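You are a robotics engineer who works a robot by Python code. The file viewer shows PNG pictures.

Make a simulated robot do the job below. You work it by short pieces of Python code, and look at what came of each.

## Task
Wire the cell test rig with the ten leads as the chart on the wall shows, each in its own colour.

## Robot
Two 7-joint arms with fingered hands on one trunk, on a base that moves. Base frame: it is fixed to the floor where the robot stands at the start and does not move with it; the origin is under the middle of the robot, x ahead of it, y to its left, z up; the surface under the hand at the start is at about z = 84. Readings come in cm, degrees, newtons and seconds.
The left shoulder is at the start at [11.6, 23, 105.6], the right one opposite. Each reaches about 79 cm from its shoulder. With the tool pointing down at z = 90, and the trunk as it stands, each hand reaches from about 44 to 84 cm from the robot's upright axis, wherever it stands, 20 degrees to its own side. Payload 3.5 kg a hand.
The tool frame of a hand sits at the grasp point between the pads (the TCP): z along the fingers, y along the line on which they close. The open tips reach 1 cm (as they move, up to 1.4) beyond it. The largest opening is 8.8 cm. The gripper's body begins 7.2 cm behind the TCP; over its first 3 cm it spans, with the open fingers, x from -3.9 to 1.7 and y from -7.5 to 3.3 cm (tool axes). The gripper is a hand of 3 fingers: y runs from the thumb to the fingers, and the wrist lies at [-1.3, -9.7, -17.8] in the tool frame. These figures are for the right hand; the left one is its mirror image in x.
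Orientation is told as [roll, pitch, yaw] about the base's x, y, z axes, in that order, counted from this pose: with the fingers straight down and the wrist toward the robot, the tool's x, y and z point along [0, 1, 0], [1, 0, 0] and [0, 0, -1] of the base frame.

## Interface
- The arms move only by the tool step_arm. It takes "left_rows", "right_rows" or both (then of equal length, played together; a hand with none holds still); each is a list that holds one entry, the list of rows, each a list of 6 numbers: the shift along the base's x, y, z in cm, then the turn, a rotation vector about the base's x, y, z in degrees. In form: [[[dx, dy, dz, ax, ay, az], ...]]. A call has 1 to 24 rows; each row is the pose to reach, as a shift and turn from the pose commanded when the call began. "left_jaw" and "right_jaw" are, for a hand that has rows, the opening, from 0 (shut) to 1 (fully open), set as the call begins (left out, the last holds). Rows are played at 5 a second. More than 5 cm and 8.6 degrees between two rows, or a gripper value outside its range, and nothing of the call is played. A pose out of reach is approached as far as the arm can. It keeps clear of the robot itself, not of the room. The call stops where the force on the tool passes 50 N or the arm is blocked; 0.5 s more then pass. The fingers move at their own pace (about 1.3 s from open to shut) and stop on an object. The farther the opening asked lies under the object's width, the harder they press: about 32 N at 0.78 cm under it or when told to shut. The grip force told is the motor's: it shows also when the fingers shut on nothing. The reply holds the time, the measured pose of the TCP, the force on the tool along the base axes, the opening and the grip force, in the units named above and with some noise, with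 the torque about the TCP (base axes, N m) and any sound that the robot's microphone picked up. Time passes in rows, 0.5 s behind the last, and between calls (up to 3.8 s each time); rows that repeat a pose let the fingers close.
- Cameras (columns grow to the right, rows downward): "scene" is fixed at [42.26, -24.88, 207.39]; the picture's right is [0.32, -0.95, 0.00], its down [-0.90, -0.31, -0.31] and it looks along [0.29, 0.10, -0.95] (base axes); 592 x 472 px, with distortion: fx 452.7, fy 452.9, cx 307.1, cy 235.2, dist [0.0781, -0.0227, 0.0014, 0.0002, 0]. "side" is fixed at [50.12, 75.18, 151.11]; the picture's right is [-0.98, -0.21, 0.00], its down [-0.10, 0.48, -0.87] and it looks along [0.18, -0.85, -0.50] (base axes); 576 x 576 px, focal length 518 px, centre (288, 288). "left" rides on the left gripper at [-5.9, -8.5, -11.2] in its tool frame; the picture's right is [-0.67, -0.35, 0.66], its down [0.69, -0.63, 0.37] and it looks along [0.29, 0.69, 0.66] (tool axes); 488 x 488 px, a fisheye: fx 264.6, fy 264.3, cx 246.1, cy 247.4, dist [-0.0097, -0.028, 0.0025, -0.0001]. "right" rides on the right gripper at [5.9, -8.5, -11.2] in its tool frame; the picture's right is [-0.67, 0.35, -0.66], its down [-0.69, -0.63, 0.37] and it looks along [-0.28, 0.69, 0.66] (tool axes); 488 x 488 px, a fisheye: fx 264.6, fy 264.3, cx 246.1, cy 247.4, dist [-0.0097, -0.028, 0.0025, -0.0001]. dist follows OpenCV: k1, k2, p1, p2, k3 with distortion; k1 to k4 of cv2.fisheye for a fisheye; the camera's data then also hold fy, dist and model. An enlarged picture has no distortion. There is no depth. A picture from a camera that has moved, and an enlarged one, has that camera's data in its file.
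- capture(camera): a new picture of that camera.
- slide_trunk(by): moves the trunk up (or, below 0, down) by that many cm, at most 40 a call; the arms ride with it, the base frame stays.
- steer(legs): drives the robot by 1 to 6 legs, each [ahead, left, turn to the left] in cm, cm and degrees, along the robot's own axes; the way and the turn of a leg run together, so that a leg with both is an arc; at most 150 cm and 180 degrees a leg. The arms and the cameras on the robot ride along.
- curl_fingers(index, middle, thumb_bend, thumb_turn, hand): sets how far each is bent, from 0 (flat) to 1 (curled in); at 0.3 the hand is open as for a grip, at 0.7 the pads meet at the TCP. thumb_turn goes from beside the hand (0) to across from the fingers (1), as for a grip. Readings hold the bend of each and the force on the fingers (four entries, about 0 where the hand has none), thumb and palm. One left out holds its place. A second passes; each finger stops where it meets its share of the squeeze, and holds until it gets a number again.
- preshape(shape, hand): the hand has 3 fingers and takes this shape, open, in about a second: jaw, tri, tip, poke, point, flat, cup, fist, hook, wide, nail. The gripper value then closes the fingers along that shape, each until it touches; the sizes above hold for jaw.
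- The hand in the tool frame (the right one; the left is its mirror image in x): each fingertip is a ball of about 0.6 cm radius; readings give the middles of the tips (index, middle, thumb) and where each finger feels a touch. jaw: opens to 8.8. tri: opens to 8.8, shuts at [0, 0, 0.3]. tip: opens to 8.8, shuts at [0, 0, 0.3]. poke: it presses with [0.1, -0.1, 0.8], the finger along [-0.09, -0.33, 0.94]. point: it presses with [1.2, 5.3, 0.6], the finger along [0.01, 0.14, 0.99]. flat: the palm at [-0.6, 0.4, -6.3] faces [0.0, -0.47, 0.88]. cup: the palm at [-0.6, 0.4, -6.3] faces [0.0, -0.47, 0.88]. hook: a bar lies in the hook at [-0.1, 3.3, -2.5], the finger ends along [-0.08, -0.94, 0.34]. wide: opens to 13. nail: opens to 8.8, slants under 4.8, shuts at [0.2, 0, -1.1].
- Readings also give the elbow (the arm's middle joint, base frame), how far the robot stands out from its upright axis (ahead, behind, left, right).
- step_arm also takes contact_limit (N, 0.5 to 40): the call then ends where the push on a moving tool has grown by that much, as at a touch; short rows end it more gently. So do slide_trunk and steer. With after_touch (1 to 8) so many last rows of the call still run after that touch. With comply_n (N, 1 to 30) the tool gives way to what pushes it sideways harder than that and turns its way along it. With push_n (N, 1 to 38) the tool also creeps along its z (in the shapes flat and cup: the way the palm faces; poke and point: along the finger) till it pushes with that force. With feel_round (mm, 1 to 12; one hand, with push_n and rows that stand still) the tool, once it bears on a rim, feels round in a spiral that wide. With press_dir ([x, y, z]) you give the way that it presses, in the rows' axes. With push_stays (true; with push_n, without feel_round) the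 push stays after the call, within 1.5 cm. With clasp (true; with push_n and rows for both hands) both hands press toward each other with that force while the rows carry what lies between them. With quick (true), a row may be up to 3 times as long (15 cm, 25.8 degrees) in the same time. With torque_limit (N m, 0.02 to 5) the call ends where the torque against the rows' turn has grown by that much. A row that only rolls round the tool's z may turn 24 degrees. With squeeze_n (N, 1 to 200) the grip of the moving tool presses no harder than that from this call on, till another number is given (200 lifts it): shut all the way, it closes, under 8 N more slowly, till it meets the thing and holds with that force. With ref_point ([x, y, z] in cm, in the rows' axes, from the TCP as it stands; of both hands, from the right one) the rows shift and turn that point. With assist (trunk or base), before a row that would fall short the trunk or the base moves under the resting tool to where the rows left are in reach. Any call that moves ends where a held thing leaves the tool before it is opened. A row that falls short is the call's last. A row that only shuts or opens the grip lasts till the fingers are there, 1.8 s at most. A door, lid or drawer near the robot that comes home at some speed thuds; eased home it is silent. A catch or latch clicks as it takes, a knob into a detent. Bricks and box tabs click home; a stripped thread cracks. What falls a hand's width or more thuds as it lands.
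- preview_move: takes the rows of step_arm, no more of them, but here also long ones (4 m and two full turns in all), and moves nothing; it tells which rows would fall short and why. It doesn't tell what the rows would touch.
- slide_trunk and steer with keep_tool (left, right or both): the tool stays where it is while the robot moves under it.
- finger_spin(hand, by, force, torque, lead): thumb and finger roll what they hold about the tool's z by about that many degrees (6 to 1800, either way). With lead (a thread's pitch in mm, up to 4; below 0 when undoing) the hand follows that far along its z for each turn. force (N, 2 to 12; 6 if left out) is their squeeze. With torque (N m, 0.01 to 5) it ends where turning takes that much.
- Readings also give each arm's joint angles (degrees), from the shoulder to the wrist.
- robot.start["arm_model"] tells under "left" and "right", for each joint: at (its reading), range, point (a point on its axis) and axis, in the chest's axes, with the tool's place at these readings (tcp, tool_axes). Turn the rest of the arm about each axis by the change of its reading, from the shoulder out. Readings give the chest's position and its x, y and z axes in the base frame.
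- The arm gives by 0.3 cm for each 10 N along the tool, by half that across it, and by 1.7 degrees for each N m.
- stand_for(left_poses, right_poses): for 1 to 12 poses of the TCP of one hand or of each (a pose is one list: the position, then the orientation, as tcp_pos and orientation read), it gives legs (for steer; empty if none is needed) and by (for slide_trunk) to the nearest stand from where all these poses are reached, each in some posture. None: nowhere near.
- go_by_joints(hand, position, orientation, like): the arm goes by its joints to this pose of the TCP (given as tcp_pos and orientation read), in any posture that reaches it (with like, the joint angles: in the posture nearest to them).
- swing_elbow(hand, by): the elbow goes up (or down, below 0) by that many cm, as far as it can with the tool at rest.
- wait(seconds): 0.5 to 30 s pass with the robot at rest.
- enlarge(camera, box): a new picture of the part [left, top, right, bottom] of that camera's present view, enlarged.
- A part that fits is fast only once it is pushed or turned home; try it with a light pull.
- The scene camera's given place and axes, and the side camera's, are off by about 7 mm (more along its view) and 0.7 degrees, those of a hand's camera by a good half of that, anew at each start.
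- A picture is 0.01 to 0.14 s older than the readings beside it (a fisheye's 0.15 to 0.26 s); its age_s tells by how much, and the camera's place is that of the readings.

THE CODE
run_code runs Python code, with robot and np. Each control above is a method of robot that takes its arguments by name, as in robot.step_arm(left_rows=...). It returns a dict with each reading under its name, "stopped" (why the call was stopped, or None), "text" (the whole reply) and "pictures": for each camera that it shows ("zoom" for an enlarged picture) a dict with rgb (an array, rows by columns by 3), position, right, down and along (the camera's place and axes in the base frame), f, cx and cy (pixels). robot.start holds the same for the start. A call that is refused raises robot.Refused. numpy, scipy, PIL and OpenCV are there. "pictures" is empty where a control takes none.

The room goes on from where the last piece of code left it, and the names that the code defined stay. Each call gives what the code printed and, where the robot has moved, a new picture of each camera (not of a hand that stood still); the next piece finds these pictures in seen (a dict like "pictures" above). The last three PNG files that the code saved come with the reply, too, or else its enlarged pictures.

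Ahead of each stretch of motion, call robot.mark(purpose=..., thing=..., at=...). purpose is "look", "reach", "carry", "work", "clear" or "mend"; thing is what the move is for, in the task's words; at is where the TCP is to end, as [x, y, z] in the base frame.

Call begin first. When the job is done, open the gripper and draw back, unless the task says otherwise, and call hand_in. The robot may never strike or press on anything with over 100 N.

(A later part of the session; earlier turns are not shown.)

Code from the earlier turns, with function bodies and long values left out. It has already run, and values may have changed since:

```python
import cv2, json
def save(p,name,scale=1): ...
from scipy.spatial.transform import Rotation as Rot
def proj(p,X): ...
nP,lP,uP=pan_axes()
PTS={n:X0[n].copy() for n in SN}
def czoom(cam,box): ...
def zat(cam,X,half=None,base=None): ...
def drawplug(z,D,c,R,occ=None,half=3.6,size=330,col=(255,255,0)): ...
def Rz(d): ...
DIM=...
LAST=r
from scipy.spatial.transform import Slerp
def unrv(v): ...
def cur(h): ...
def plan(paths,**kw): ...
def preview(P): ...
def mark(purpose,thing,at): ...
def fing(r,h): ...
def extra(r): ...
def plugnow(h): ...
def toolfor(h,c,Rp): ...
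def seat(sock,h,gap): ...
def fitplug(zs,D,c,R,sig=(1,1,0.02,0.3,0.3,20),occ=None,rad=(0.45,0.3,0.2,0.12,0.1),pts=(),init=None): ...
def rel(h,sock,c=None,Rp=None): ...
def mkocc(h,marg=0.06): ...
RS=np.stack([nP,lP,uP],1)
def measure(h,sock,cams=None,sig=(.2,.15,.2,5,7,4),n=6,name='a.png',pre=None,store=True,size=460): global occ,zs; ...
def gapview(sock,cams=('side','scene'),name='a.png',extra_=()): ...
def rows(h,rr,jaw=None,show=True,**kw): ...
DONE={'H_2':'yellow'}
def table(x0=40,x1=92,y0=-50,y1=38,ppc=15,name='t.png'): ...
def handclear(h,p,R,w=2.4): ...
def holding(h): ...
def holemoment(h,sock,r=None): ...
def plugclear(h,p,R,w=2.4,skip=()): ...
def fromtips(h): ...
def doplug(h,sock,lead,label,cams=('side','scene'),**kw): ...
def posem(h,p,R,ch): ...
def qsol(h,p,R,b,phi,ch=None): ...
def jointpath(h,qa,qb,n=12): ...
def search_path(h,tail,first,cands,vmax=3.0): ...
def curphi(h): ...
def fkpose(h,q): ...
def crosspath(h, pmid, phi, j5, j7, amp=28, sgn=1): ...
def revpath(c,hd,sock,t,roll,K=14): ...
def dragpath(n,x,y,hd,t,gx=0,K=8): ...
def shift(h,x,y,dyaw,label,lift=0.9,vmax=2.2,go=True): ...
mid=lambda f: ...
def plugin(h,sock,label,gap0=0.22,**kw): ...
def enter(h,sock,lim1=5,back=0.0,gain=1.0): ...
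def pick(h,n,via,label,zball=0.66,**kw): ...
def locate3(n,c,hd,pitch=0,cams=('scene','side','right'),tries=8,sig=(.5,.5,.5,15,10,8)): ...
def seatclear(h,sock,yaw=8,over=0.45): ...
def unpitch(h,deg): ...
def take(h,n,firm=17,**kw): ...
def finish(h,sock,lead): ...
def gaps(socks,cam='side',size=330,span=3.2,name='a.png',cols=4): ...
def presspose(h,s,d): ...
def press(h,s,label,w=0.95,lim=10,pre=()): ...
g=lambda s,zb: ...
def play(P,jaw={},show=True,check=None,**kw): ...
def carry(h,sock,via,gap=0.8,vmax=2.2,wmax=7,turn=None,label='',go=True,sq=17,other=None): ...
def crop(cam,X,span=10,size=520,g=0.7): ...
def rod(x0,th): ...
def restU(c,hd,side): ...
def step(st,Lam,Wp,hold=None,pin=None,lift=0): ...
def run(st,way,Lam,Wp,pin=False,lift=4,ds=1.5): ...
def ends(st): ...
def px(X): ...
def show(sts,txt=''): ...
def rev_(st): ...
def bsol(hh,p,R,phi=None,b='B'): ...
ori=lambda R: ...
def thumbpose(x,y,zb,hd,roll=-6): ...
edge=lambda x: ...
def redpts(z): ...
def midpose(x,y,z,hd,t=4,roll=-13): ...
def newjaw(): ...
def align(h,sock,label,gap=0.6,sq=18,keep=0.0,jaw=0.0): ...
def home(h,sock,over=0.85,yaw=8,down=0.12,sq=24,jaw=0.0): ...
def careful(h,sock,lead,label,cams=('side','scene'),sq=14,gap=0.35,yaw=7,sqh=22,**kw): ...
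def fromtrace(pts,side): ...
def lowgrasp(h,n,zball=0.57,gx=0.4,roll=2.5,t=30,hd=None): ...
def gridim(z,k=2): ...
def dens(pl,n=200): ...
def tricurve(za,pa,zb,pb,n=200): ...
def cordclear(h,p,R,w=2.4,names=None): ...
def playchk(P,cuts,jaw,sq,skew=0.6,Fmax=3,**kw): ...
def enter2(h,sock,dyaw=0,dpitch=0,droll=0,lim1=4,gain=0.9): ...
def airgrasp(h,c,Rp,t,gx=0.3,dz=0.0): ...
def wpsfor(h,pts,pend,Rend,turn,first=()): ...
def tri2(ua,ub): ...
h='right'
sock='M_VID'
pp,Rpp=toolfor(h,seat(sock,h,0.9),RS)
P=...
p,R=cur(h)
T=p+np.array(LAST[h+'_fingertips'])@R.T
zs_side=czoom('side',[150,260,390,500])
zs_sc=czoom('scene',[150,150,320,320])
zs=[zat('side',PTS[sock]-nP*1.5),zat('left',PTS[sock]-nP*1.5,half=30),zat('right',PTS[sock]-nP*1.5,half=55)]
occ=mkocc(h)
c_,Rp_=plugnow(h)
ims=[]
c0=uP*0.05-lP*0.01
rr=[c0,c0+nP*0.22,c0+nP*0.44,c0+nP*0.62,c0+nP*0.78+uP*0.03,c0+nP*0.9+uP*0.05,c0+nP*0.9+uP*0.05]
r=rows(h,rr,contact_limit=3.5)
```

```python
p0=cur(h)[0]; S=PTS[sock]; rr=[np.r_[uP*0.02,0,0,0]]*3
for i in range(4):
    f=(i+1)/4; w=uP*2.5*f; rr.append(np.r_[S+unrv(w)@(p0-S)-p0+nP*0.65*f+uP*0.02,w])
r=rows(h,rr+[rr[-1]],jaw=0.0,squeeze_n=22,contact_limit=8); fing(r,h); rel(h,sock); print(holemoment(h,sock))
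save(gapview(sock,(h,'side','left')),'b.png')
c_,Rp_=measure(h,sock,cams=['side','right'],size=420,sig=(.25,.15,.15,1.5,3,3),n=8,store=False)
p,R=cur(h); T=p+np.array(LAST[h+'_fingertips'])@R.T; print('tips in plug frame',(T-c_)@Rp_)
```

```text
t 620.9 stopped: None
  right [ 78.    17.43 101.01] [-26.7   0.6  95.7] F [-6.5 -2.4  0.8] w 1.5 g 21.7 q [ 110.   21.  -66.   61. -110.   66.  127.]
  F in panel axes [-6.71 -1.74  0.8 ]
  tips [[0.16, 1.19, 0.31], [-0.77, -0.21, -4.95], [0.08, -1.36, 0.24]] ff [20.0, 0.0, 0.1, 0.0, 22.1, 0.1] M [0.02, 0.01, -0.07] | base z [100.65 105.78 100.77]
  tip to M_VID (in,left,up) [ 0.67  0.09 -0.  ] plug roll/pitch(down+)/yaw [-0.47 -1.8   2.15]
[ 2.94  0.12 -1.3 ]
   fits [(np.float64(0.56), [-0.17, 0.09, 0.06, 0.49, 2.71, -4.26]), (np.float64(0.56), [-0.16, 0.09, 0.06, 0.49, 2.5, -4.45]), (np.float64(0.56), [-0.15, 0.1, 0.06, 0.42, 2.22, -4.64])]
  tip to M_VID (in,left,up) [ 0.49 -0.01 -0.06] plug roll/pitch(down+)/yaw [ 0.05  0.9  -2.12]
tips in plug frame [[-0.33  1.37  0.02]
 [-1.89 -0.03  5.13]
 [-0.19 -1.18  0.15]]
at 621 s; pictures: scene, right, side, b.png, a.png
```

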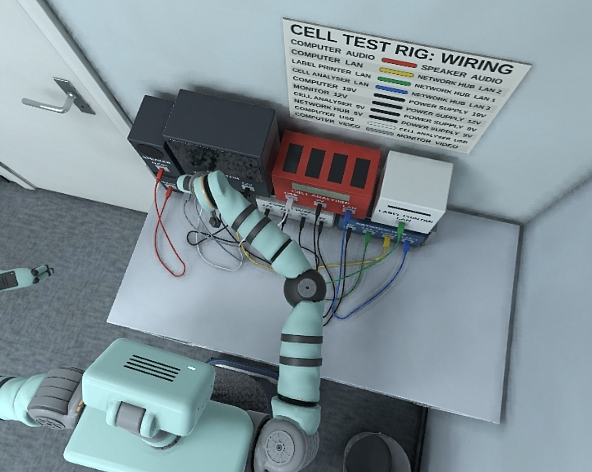

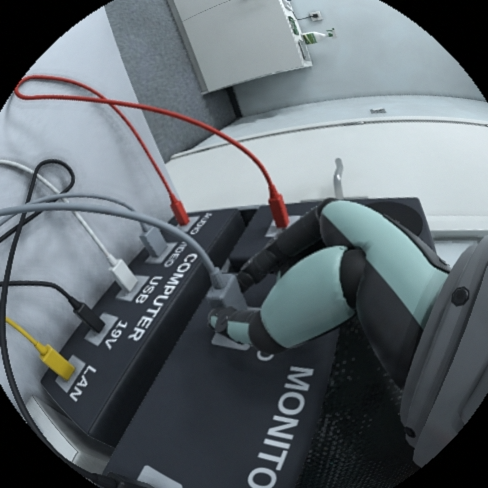

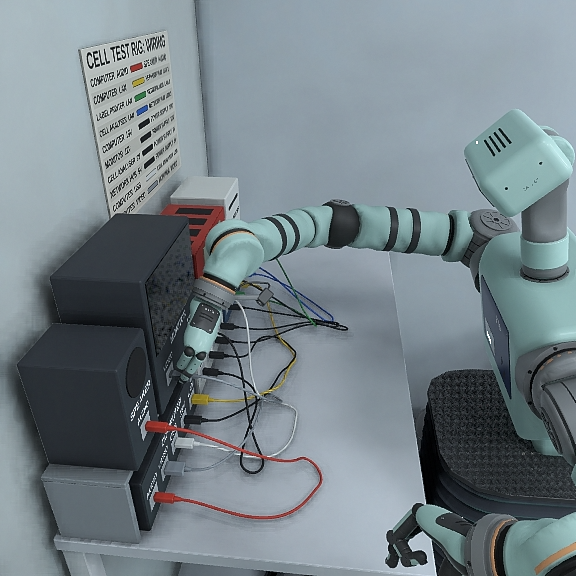

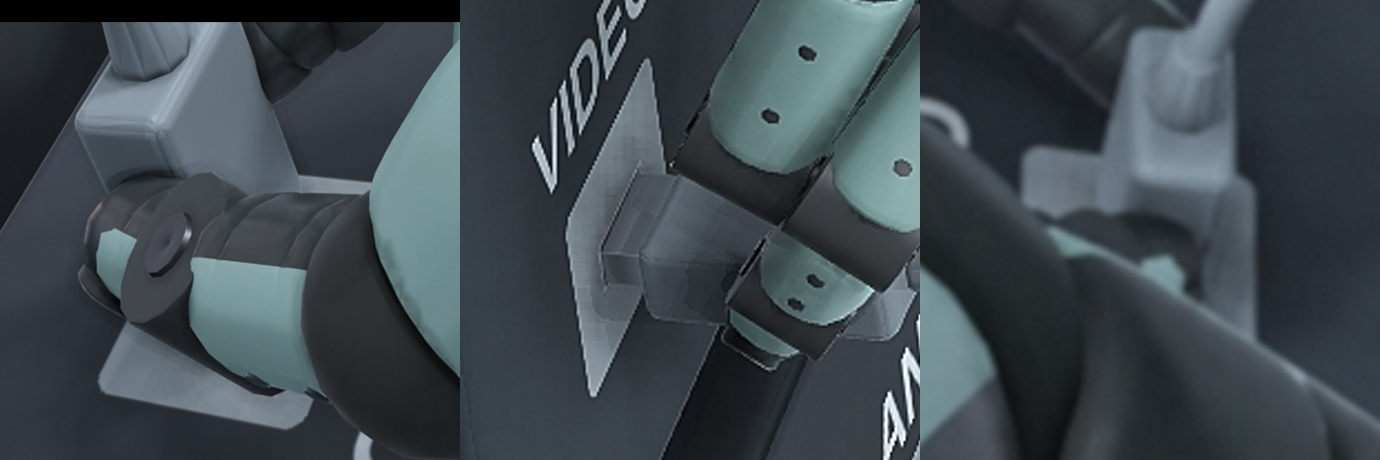

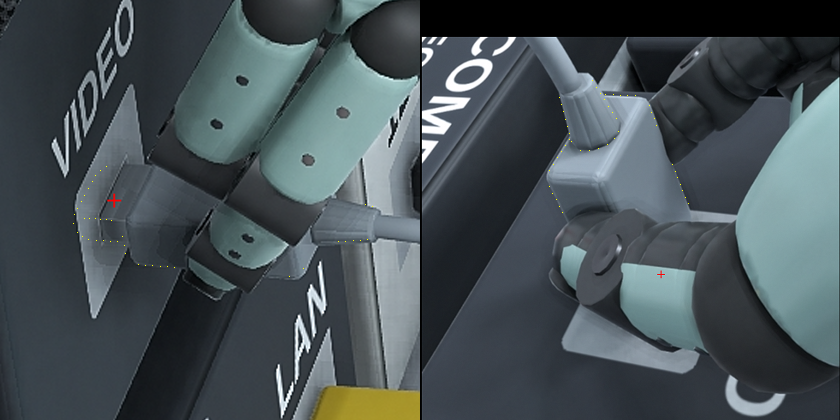

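```python
p0=cur(h)[0]; rr=[]
for i in range(5):
    f=(i+1)/5; w=uP*2.5*f; rr.append(np.r_[S+unrv(w)@(p0-S)-p0+nP*1.02*f-uP*0.06*f-lP*0.05*f,w])
r=rows(h,rr+[rr[-1]]*2,jaw=0.01,squeeze_n=26,contact_limit=17); fing(r,h); rel(h,sock); print(holemoment(h,sock))
save(gapview(sock,(h,'side','left')),'b.png')
if 'snap' in r['text']: finish(h,sock,'grey')
```

```text
t 622.4 stopped: None
  right [ 78.73  17.49 101.07] [-26.6   0.9  98.4] F [-15.5  -3.2  -1.2] w 1.48 g 26.2 q [ 110.   19.  -65.   56. -107.   67.  120.]
  > heard: snap
  F in panel axes [-15.74  -1.64  -1.2 ]
  tips [[0.2, 1.06, 0.28], [-0.77, -0.21, -4.95], [0.3, -1.38, 0.22]] ff [23.7, 0.0, 0.0, 0.0, 26.3, 0.0] M [-0.01, 0.01, -0.03] | base z [100.71 105.84 100.76]
  tip to M_VID (in,left,up) [1.41 0.21 0.06] plug roll/pitch(down+)/yaw [-0.77 -1.69  4.85]
[-0.51 -7.4   3.54]
  pull [ 2.74 -0.78  0.  ] moved [-0.46 -0.18 -0.08]
t 625.6 stopped: None
  right [ 78.2   17.21 100.97] [-26.8   0.9  98.2] F [0.8 0.  0.5] w 3.21 g 0.0 q [ 110.   21.  -65.   60. -108.   67.  123.]
at 626 s; pictures: scene, right, side, b.png
```

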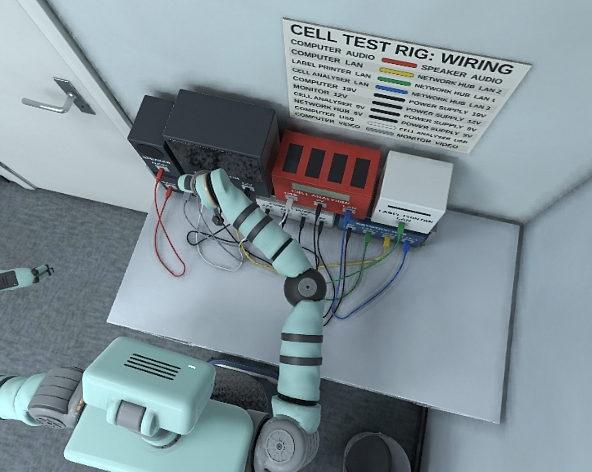

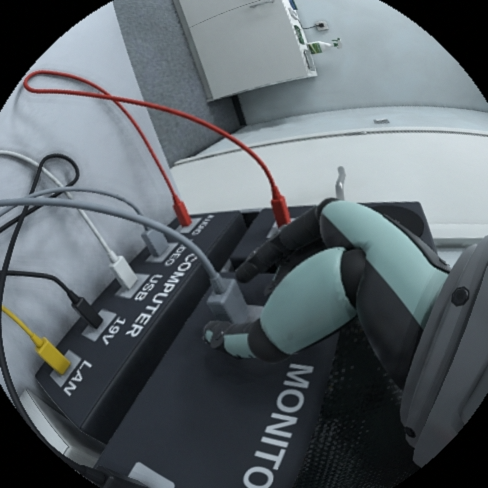

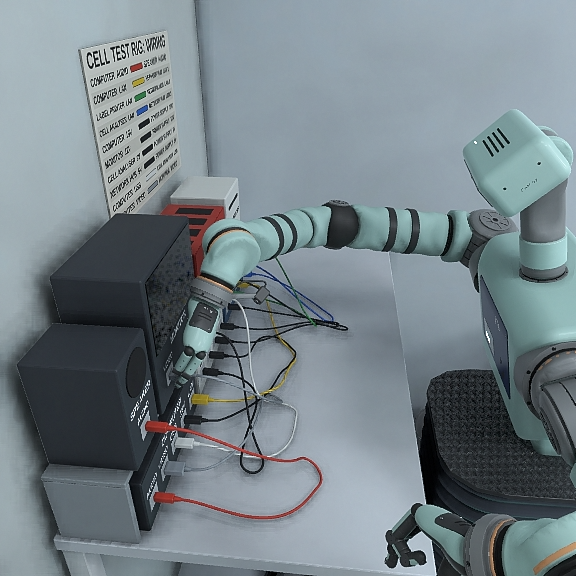

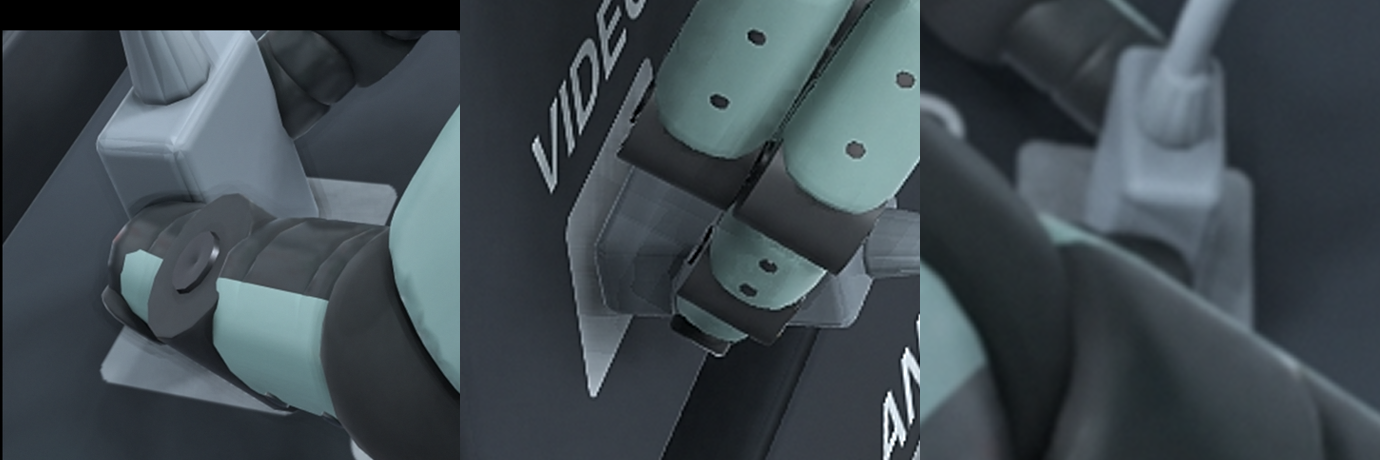

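```python
p0,R0_=cur(h); tgt=np.array([50,-28,106.]); dy=35
wps=[(p0-R0_[:,2]*3-nP*1.2,R0_,0),(np.array([67,9,108.]),Rz(dy*0.2)@R0_,dy*0.2),(np.array([56,-11,108.5]),Rz(dy*0.65)@R0_,dy*0.45),(tgt,Rz(dy)@R0_,dy*0.35)]
P=plan({h:wps},vmax=3.2); txt=preview(P); print(len(P[h]),txt[:200],min(handclear(h,p,R,3.2).min() for p,R in P[h][1:]),min(plugclear(h,p,R,3.2).min() for p,R in P[h][1:]))
if txt.startswith('every row'):
    mark('clear','grey lead',tgt); r=play(P); extra(r); print(LAST['right_elbow'])
    print(len(DONE),DONE)
    order=['C_AUD','C_VID','C_USB','C_19','C_LAN','P_12','P_19','P_5','P_9','H_5','H_1','H_2','H_3','SPK','M_VID','M_12','A_USB','A_9','A_LAN','LP']
    gaps(order,size=270,cols=5,name='a.png')
    save(czoom('scene',[135,130,445,345])['rgb'],'b.png')
```

```text
21 every row is in reach
right fingertips at the last pose, as now bent (base frame): [[48.7, -26.2, 105.6], [49.4, -28.9, 109.9], [51.8, -29.5, 105.8]] 3.4 1.9
t 630.9 stopped: None
  right [ 50.16 -27.93 106.03] [-26.6   0.5 133.2] F [ 0.  -0.8  0.2] w 3.21 g 0.1 q [ 69. 136. -45. 130. -36.  90.  30.]
[25.2, -50.57, 123.56]
20 {'H_2': 'yellow', 'C_19': 'black', 'P_19': 'black', 'C_LAN': 'yellow', 'H_1': 'green', 'H_5': 'black', 'P_5': 'black', 'P_9': 'black', 'A_9': 'black', 'H_3': 'blue', 'A_LAN': 'blue', 'LP': 'green', 'C_AUD': 'red', 'SPK': 'red', 'P_12': 'black', 'A_USB': 'white', 'M_12': 'black', 'C_USB': 'white', 'C_VID': 'grey', 'M_VID': 'grey'}
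at 631 s; pictures: scene, right, side, a.png, b.png
```

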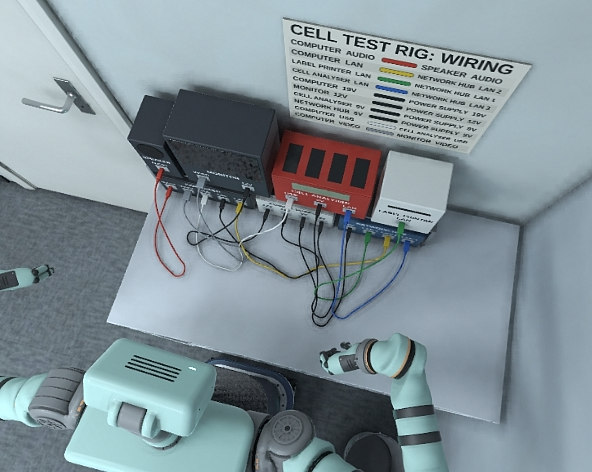

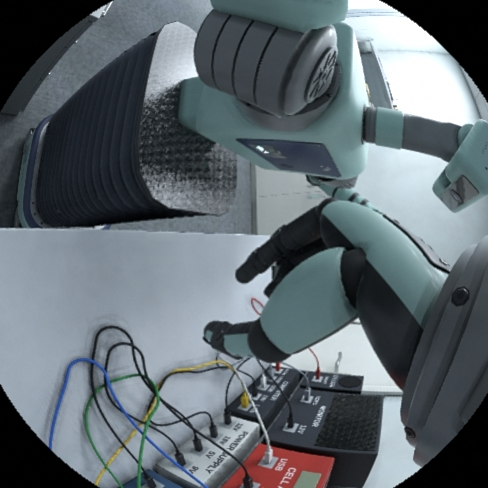

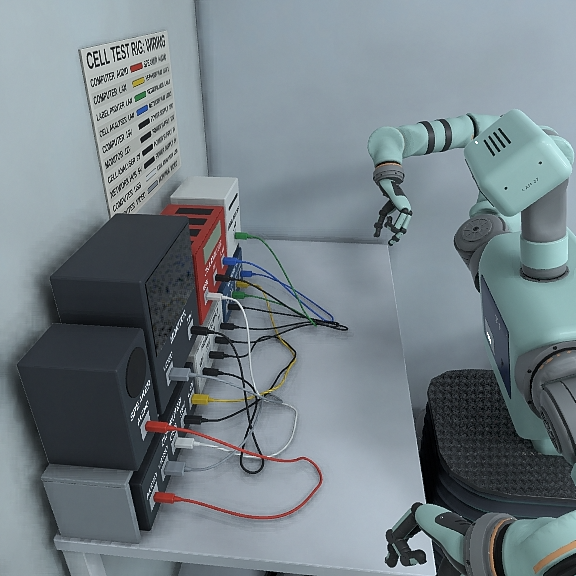

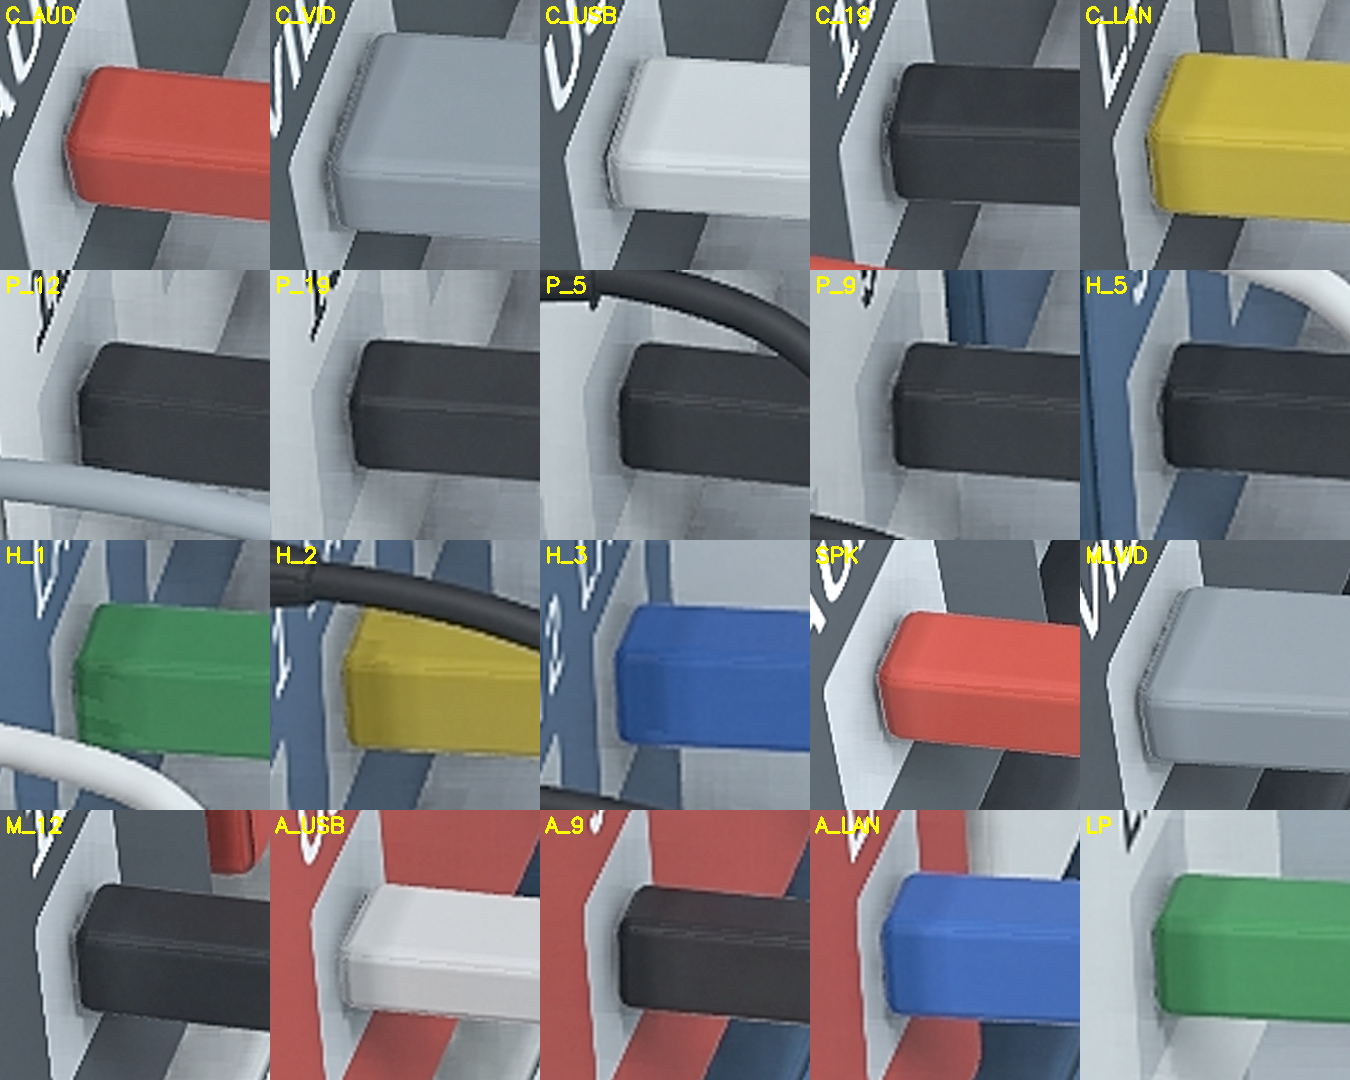

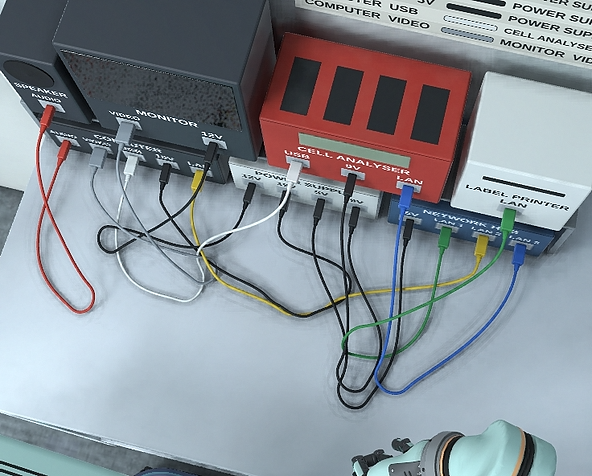

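```python
KK={'yellow':'lan','green':'lan','blue':'lan','white':'usb','grey':'vid','red':'aud','black':'dc'}
for s in order:
    D=DIM[KK[DONE[s]]]; c=PTS[s]-nP*1.5; zs=[zat('side',c),zat('scene',c)]; res=[]
    for k in range(3):
        o=fitplug(zs,D,c-nP*0.05*k,RS,sig=np.array([.2,.05,.05,1,1.5,1.5]),rad=(0.25,0.15,0.1,0.08)); res.append((o[3],-(o[0]-c)@nP,Rot.from_matrix(RS.T@o[1]).as_euler('xyz',degrees=True).round(1)))
    res.sort(key=lambda a:-a[0]); print(s,'gap %.2f'%res[0][1],'q %.2f'%res[0][0],res[0][2])
save(czoom('scene',[275,10,540,160])['rgb'],'c.png')
im=table(50,90,-42,36,ppc=17)
gaps(['C_USB','C_VID','M_VID','A_USB','C_AUD','C_LAN'],size=440,span=2.6,cols=3)
```

```text
C_AUD gap -0.03 q 0.65 [ 0.2 -0.7 -1. ]
C_VID gap -0.07 q 0.58 [-0.  -1.2  2. ]
C_USB gap 0.01 q 0.55 [1.1 0.  1.2]
C_19 gap 0.02 q 0.65 [ 0.2 -0.7  3.6]
C_LAN gap -0.04 q 0.63 [0.9 0.3 0. ]
P_12 gap 0.06 q 0.60 [ 1.3 -1.1 -2.5]
P_19 gap 0.03 q 0.70 [-0.5 -1.1  0.5]
P_5 gap 0.02 q 0.65 [ 1.6 -2.8  0.6]
P_9 gap 0.04 q 0.70 [ 1.2 -2.4  1.4]
H_5 gap 0.02 q 0.69 [-0.4 -1.6  1.3]
H_1 gap -0.03 q 0.64 [-0.6 -1.   0.2]
H_2 gap -0.03 q 0.62 [-1.3 -1.1 -0.5]
H_3 gap -0.02 q 0.67 [ 0.7  0.  -0.1]
SPK gap -0.03 q 0.71 [ 0.3 -1.4 -0.5]
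M_VID gap -0.05 q 0.64 [-1.1 -0.6  0.9]
M_12 gap 0.01 q 0.63 [ 0.3 -2.6 -1. ]
A_USB gap 0.08 q 0.66 [ 0.7 -1.6 -1.8]
A_9 gap 0.01 q 0.66 [ 1.8 -2.9  0.1]
A_LAN gap -0.02 q 0.68 [ 0.1 -0.5  0.3]
LP gap -0.03 q 0.67 [-0.4 -0.6  0.2]
at 631 s; pictures: c.png, t.png, a.png
```

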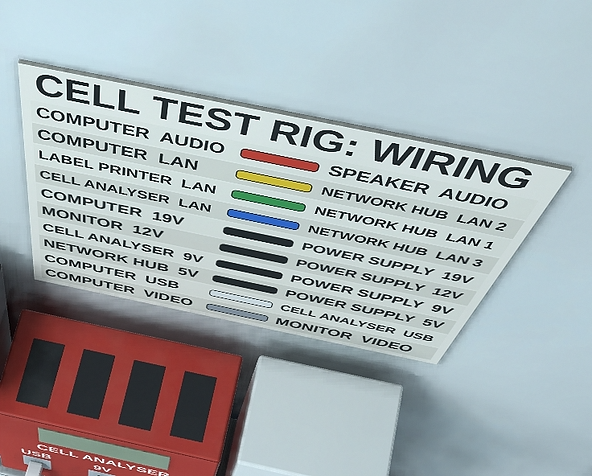

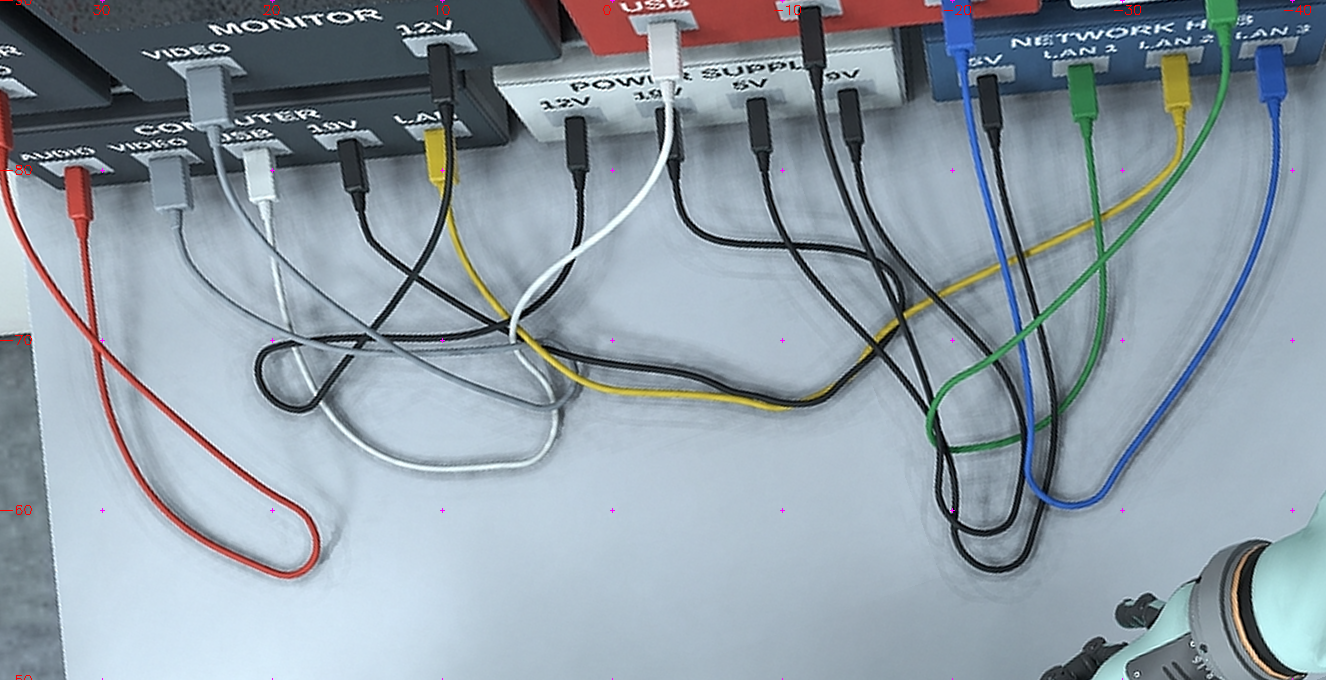

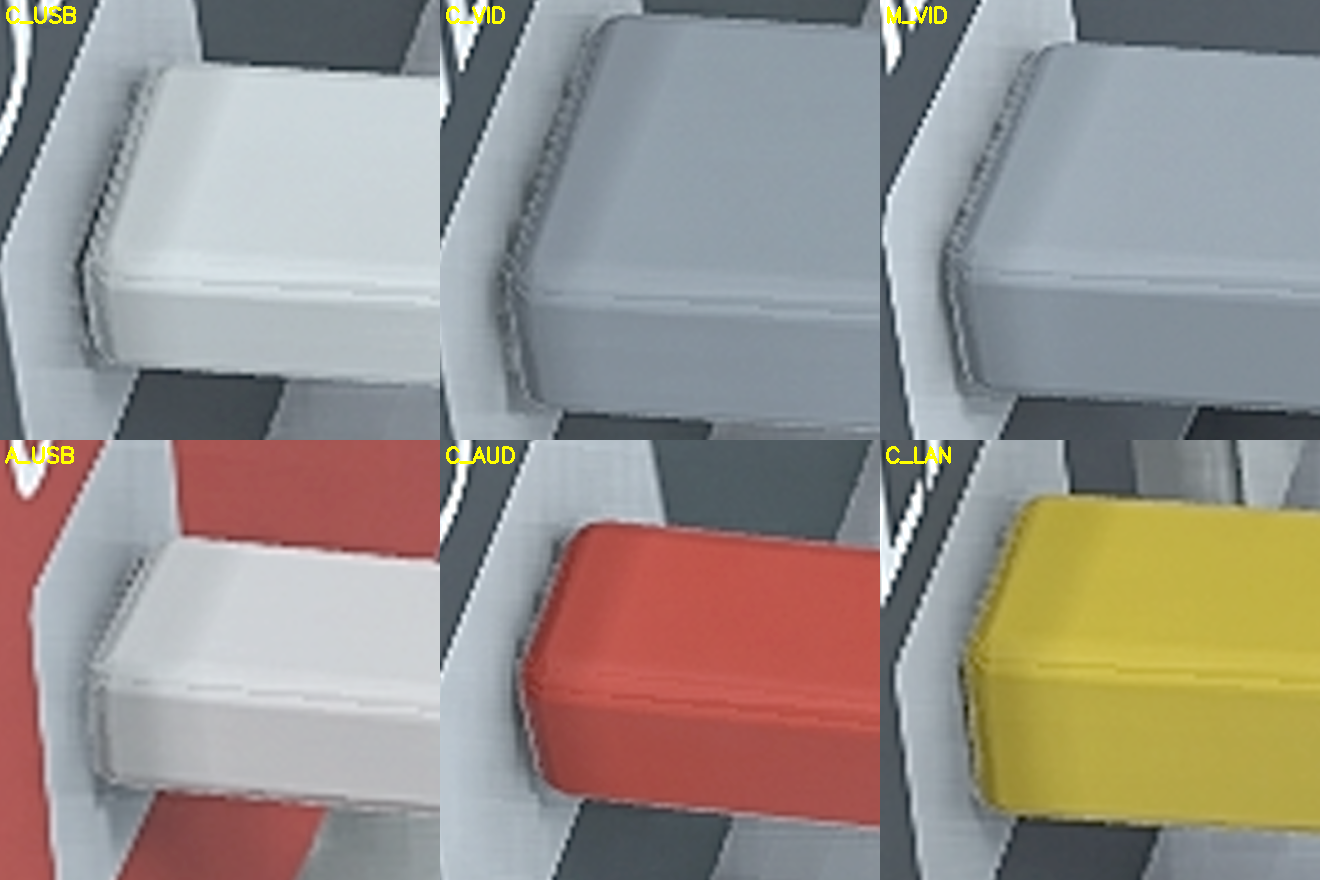

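```python
gaps(['A_USB','C_USB','P_12','P_5','M_VID','C_VID','M_12','A_9'],cam='scene',size=330,span=4.0,cols=4,name='a.png')
gaps(['A_USB','P_12','A_9','P_5'],cam='right',size=330,span=5.0,cols=4,name='b.png')
save(czoom('scene',[250,185,350,240])['rgb'],'c.png')
print(LAST['left_gripper_width'] if 'left_gripper_width' in LAST else [k for k in LAST if k.startswith('left')])
```

```text
2.27
at 631 s; pictures: a.png, b.png, c.png
```

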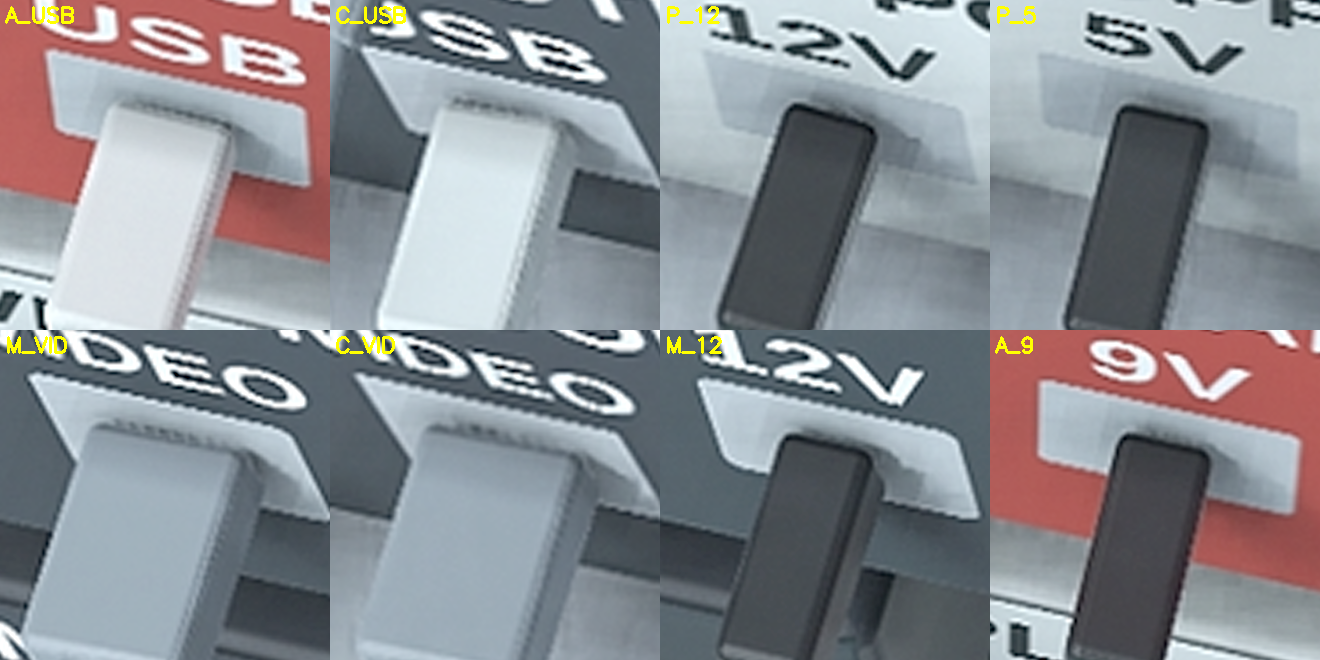

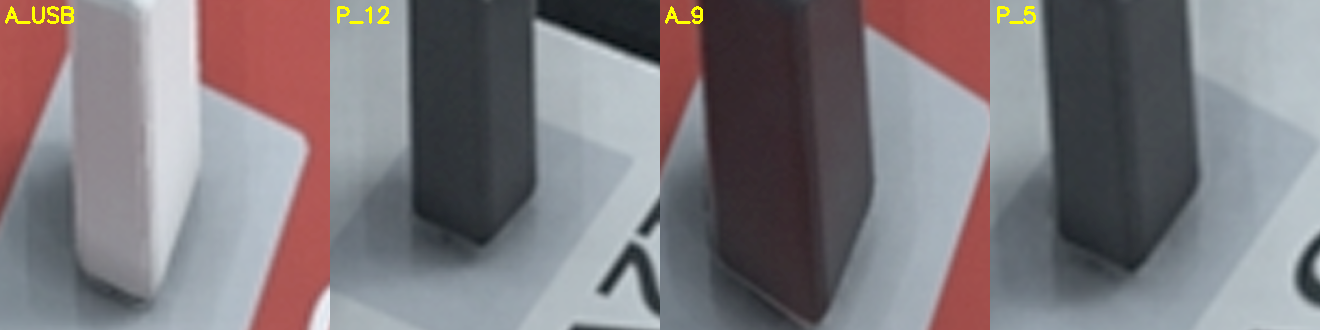

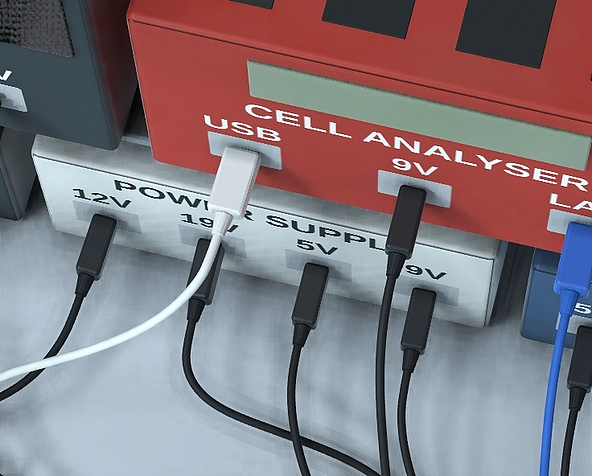

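Request:
hand_in()

```text
Handed in.
```

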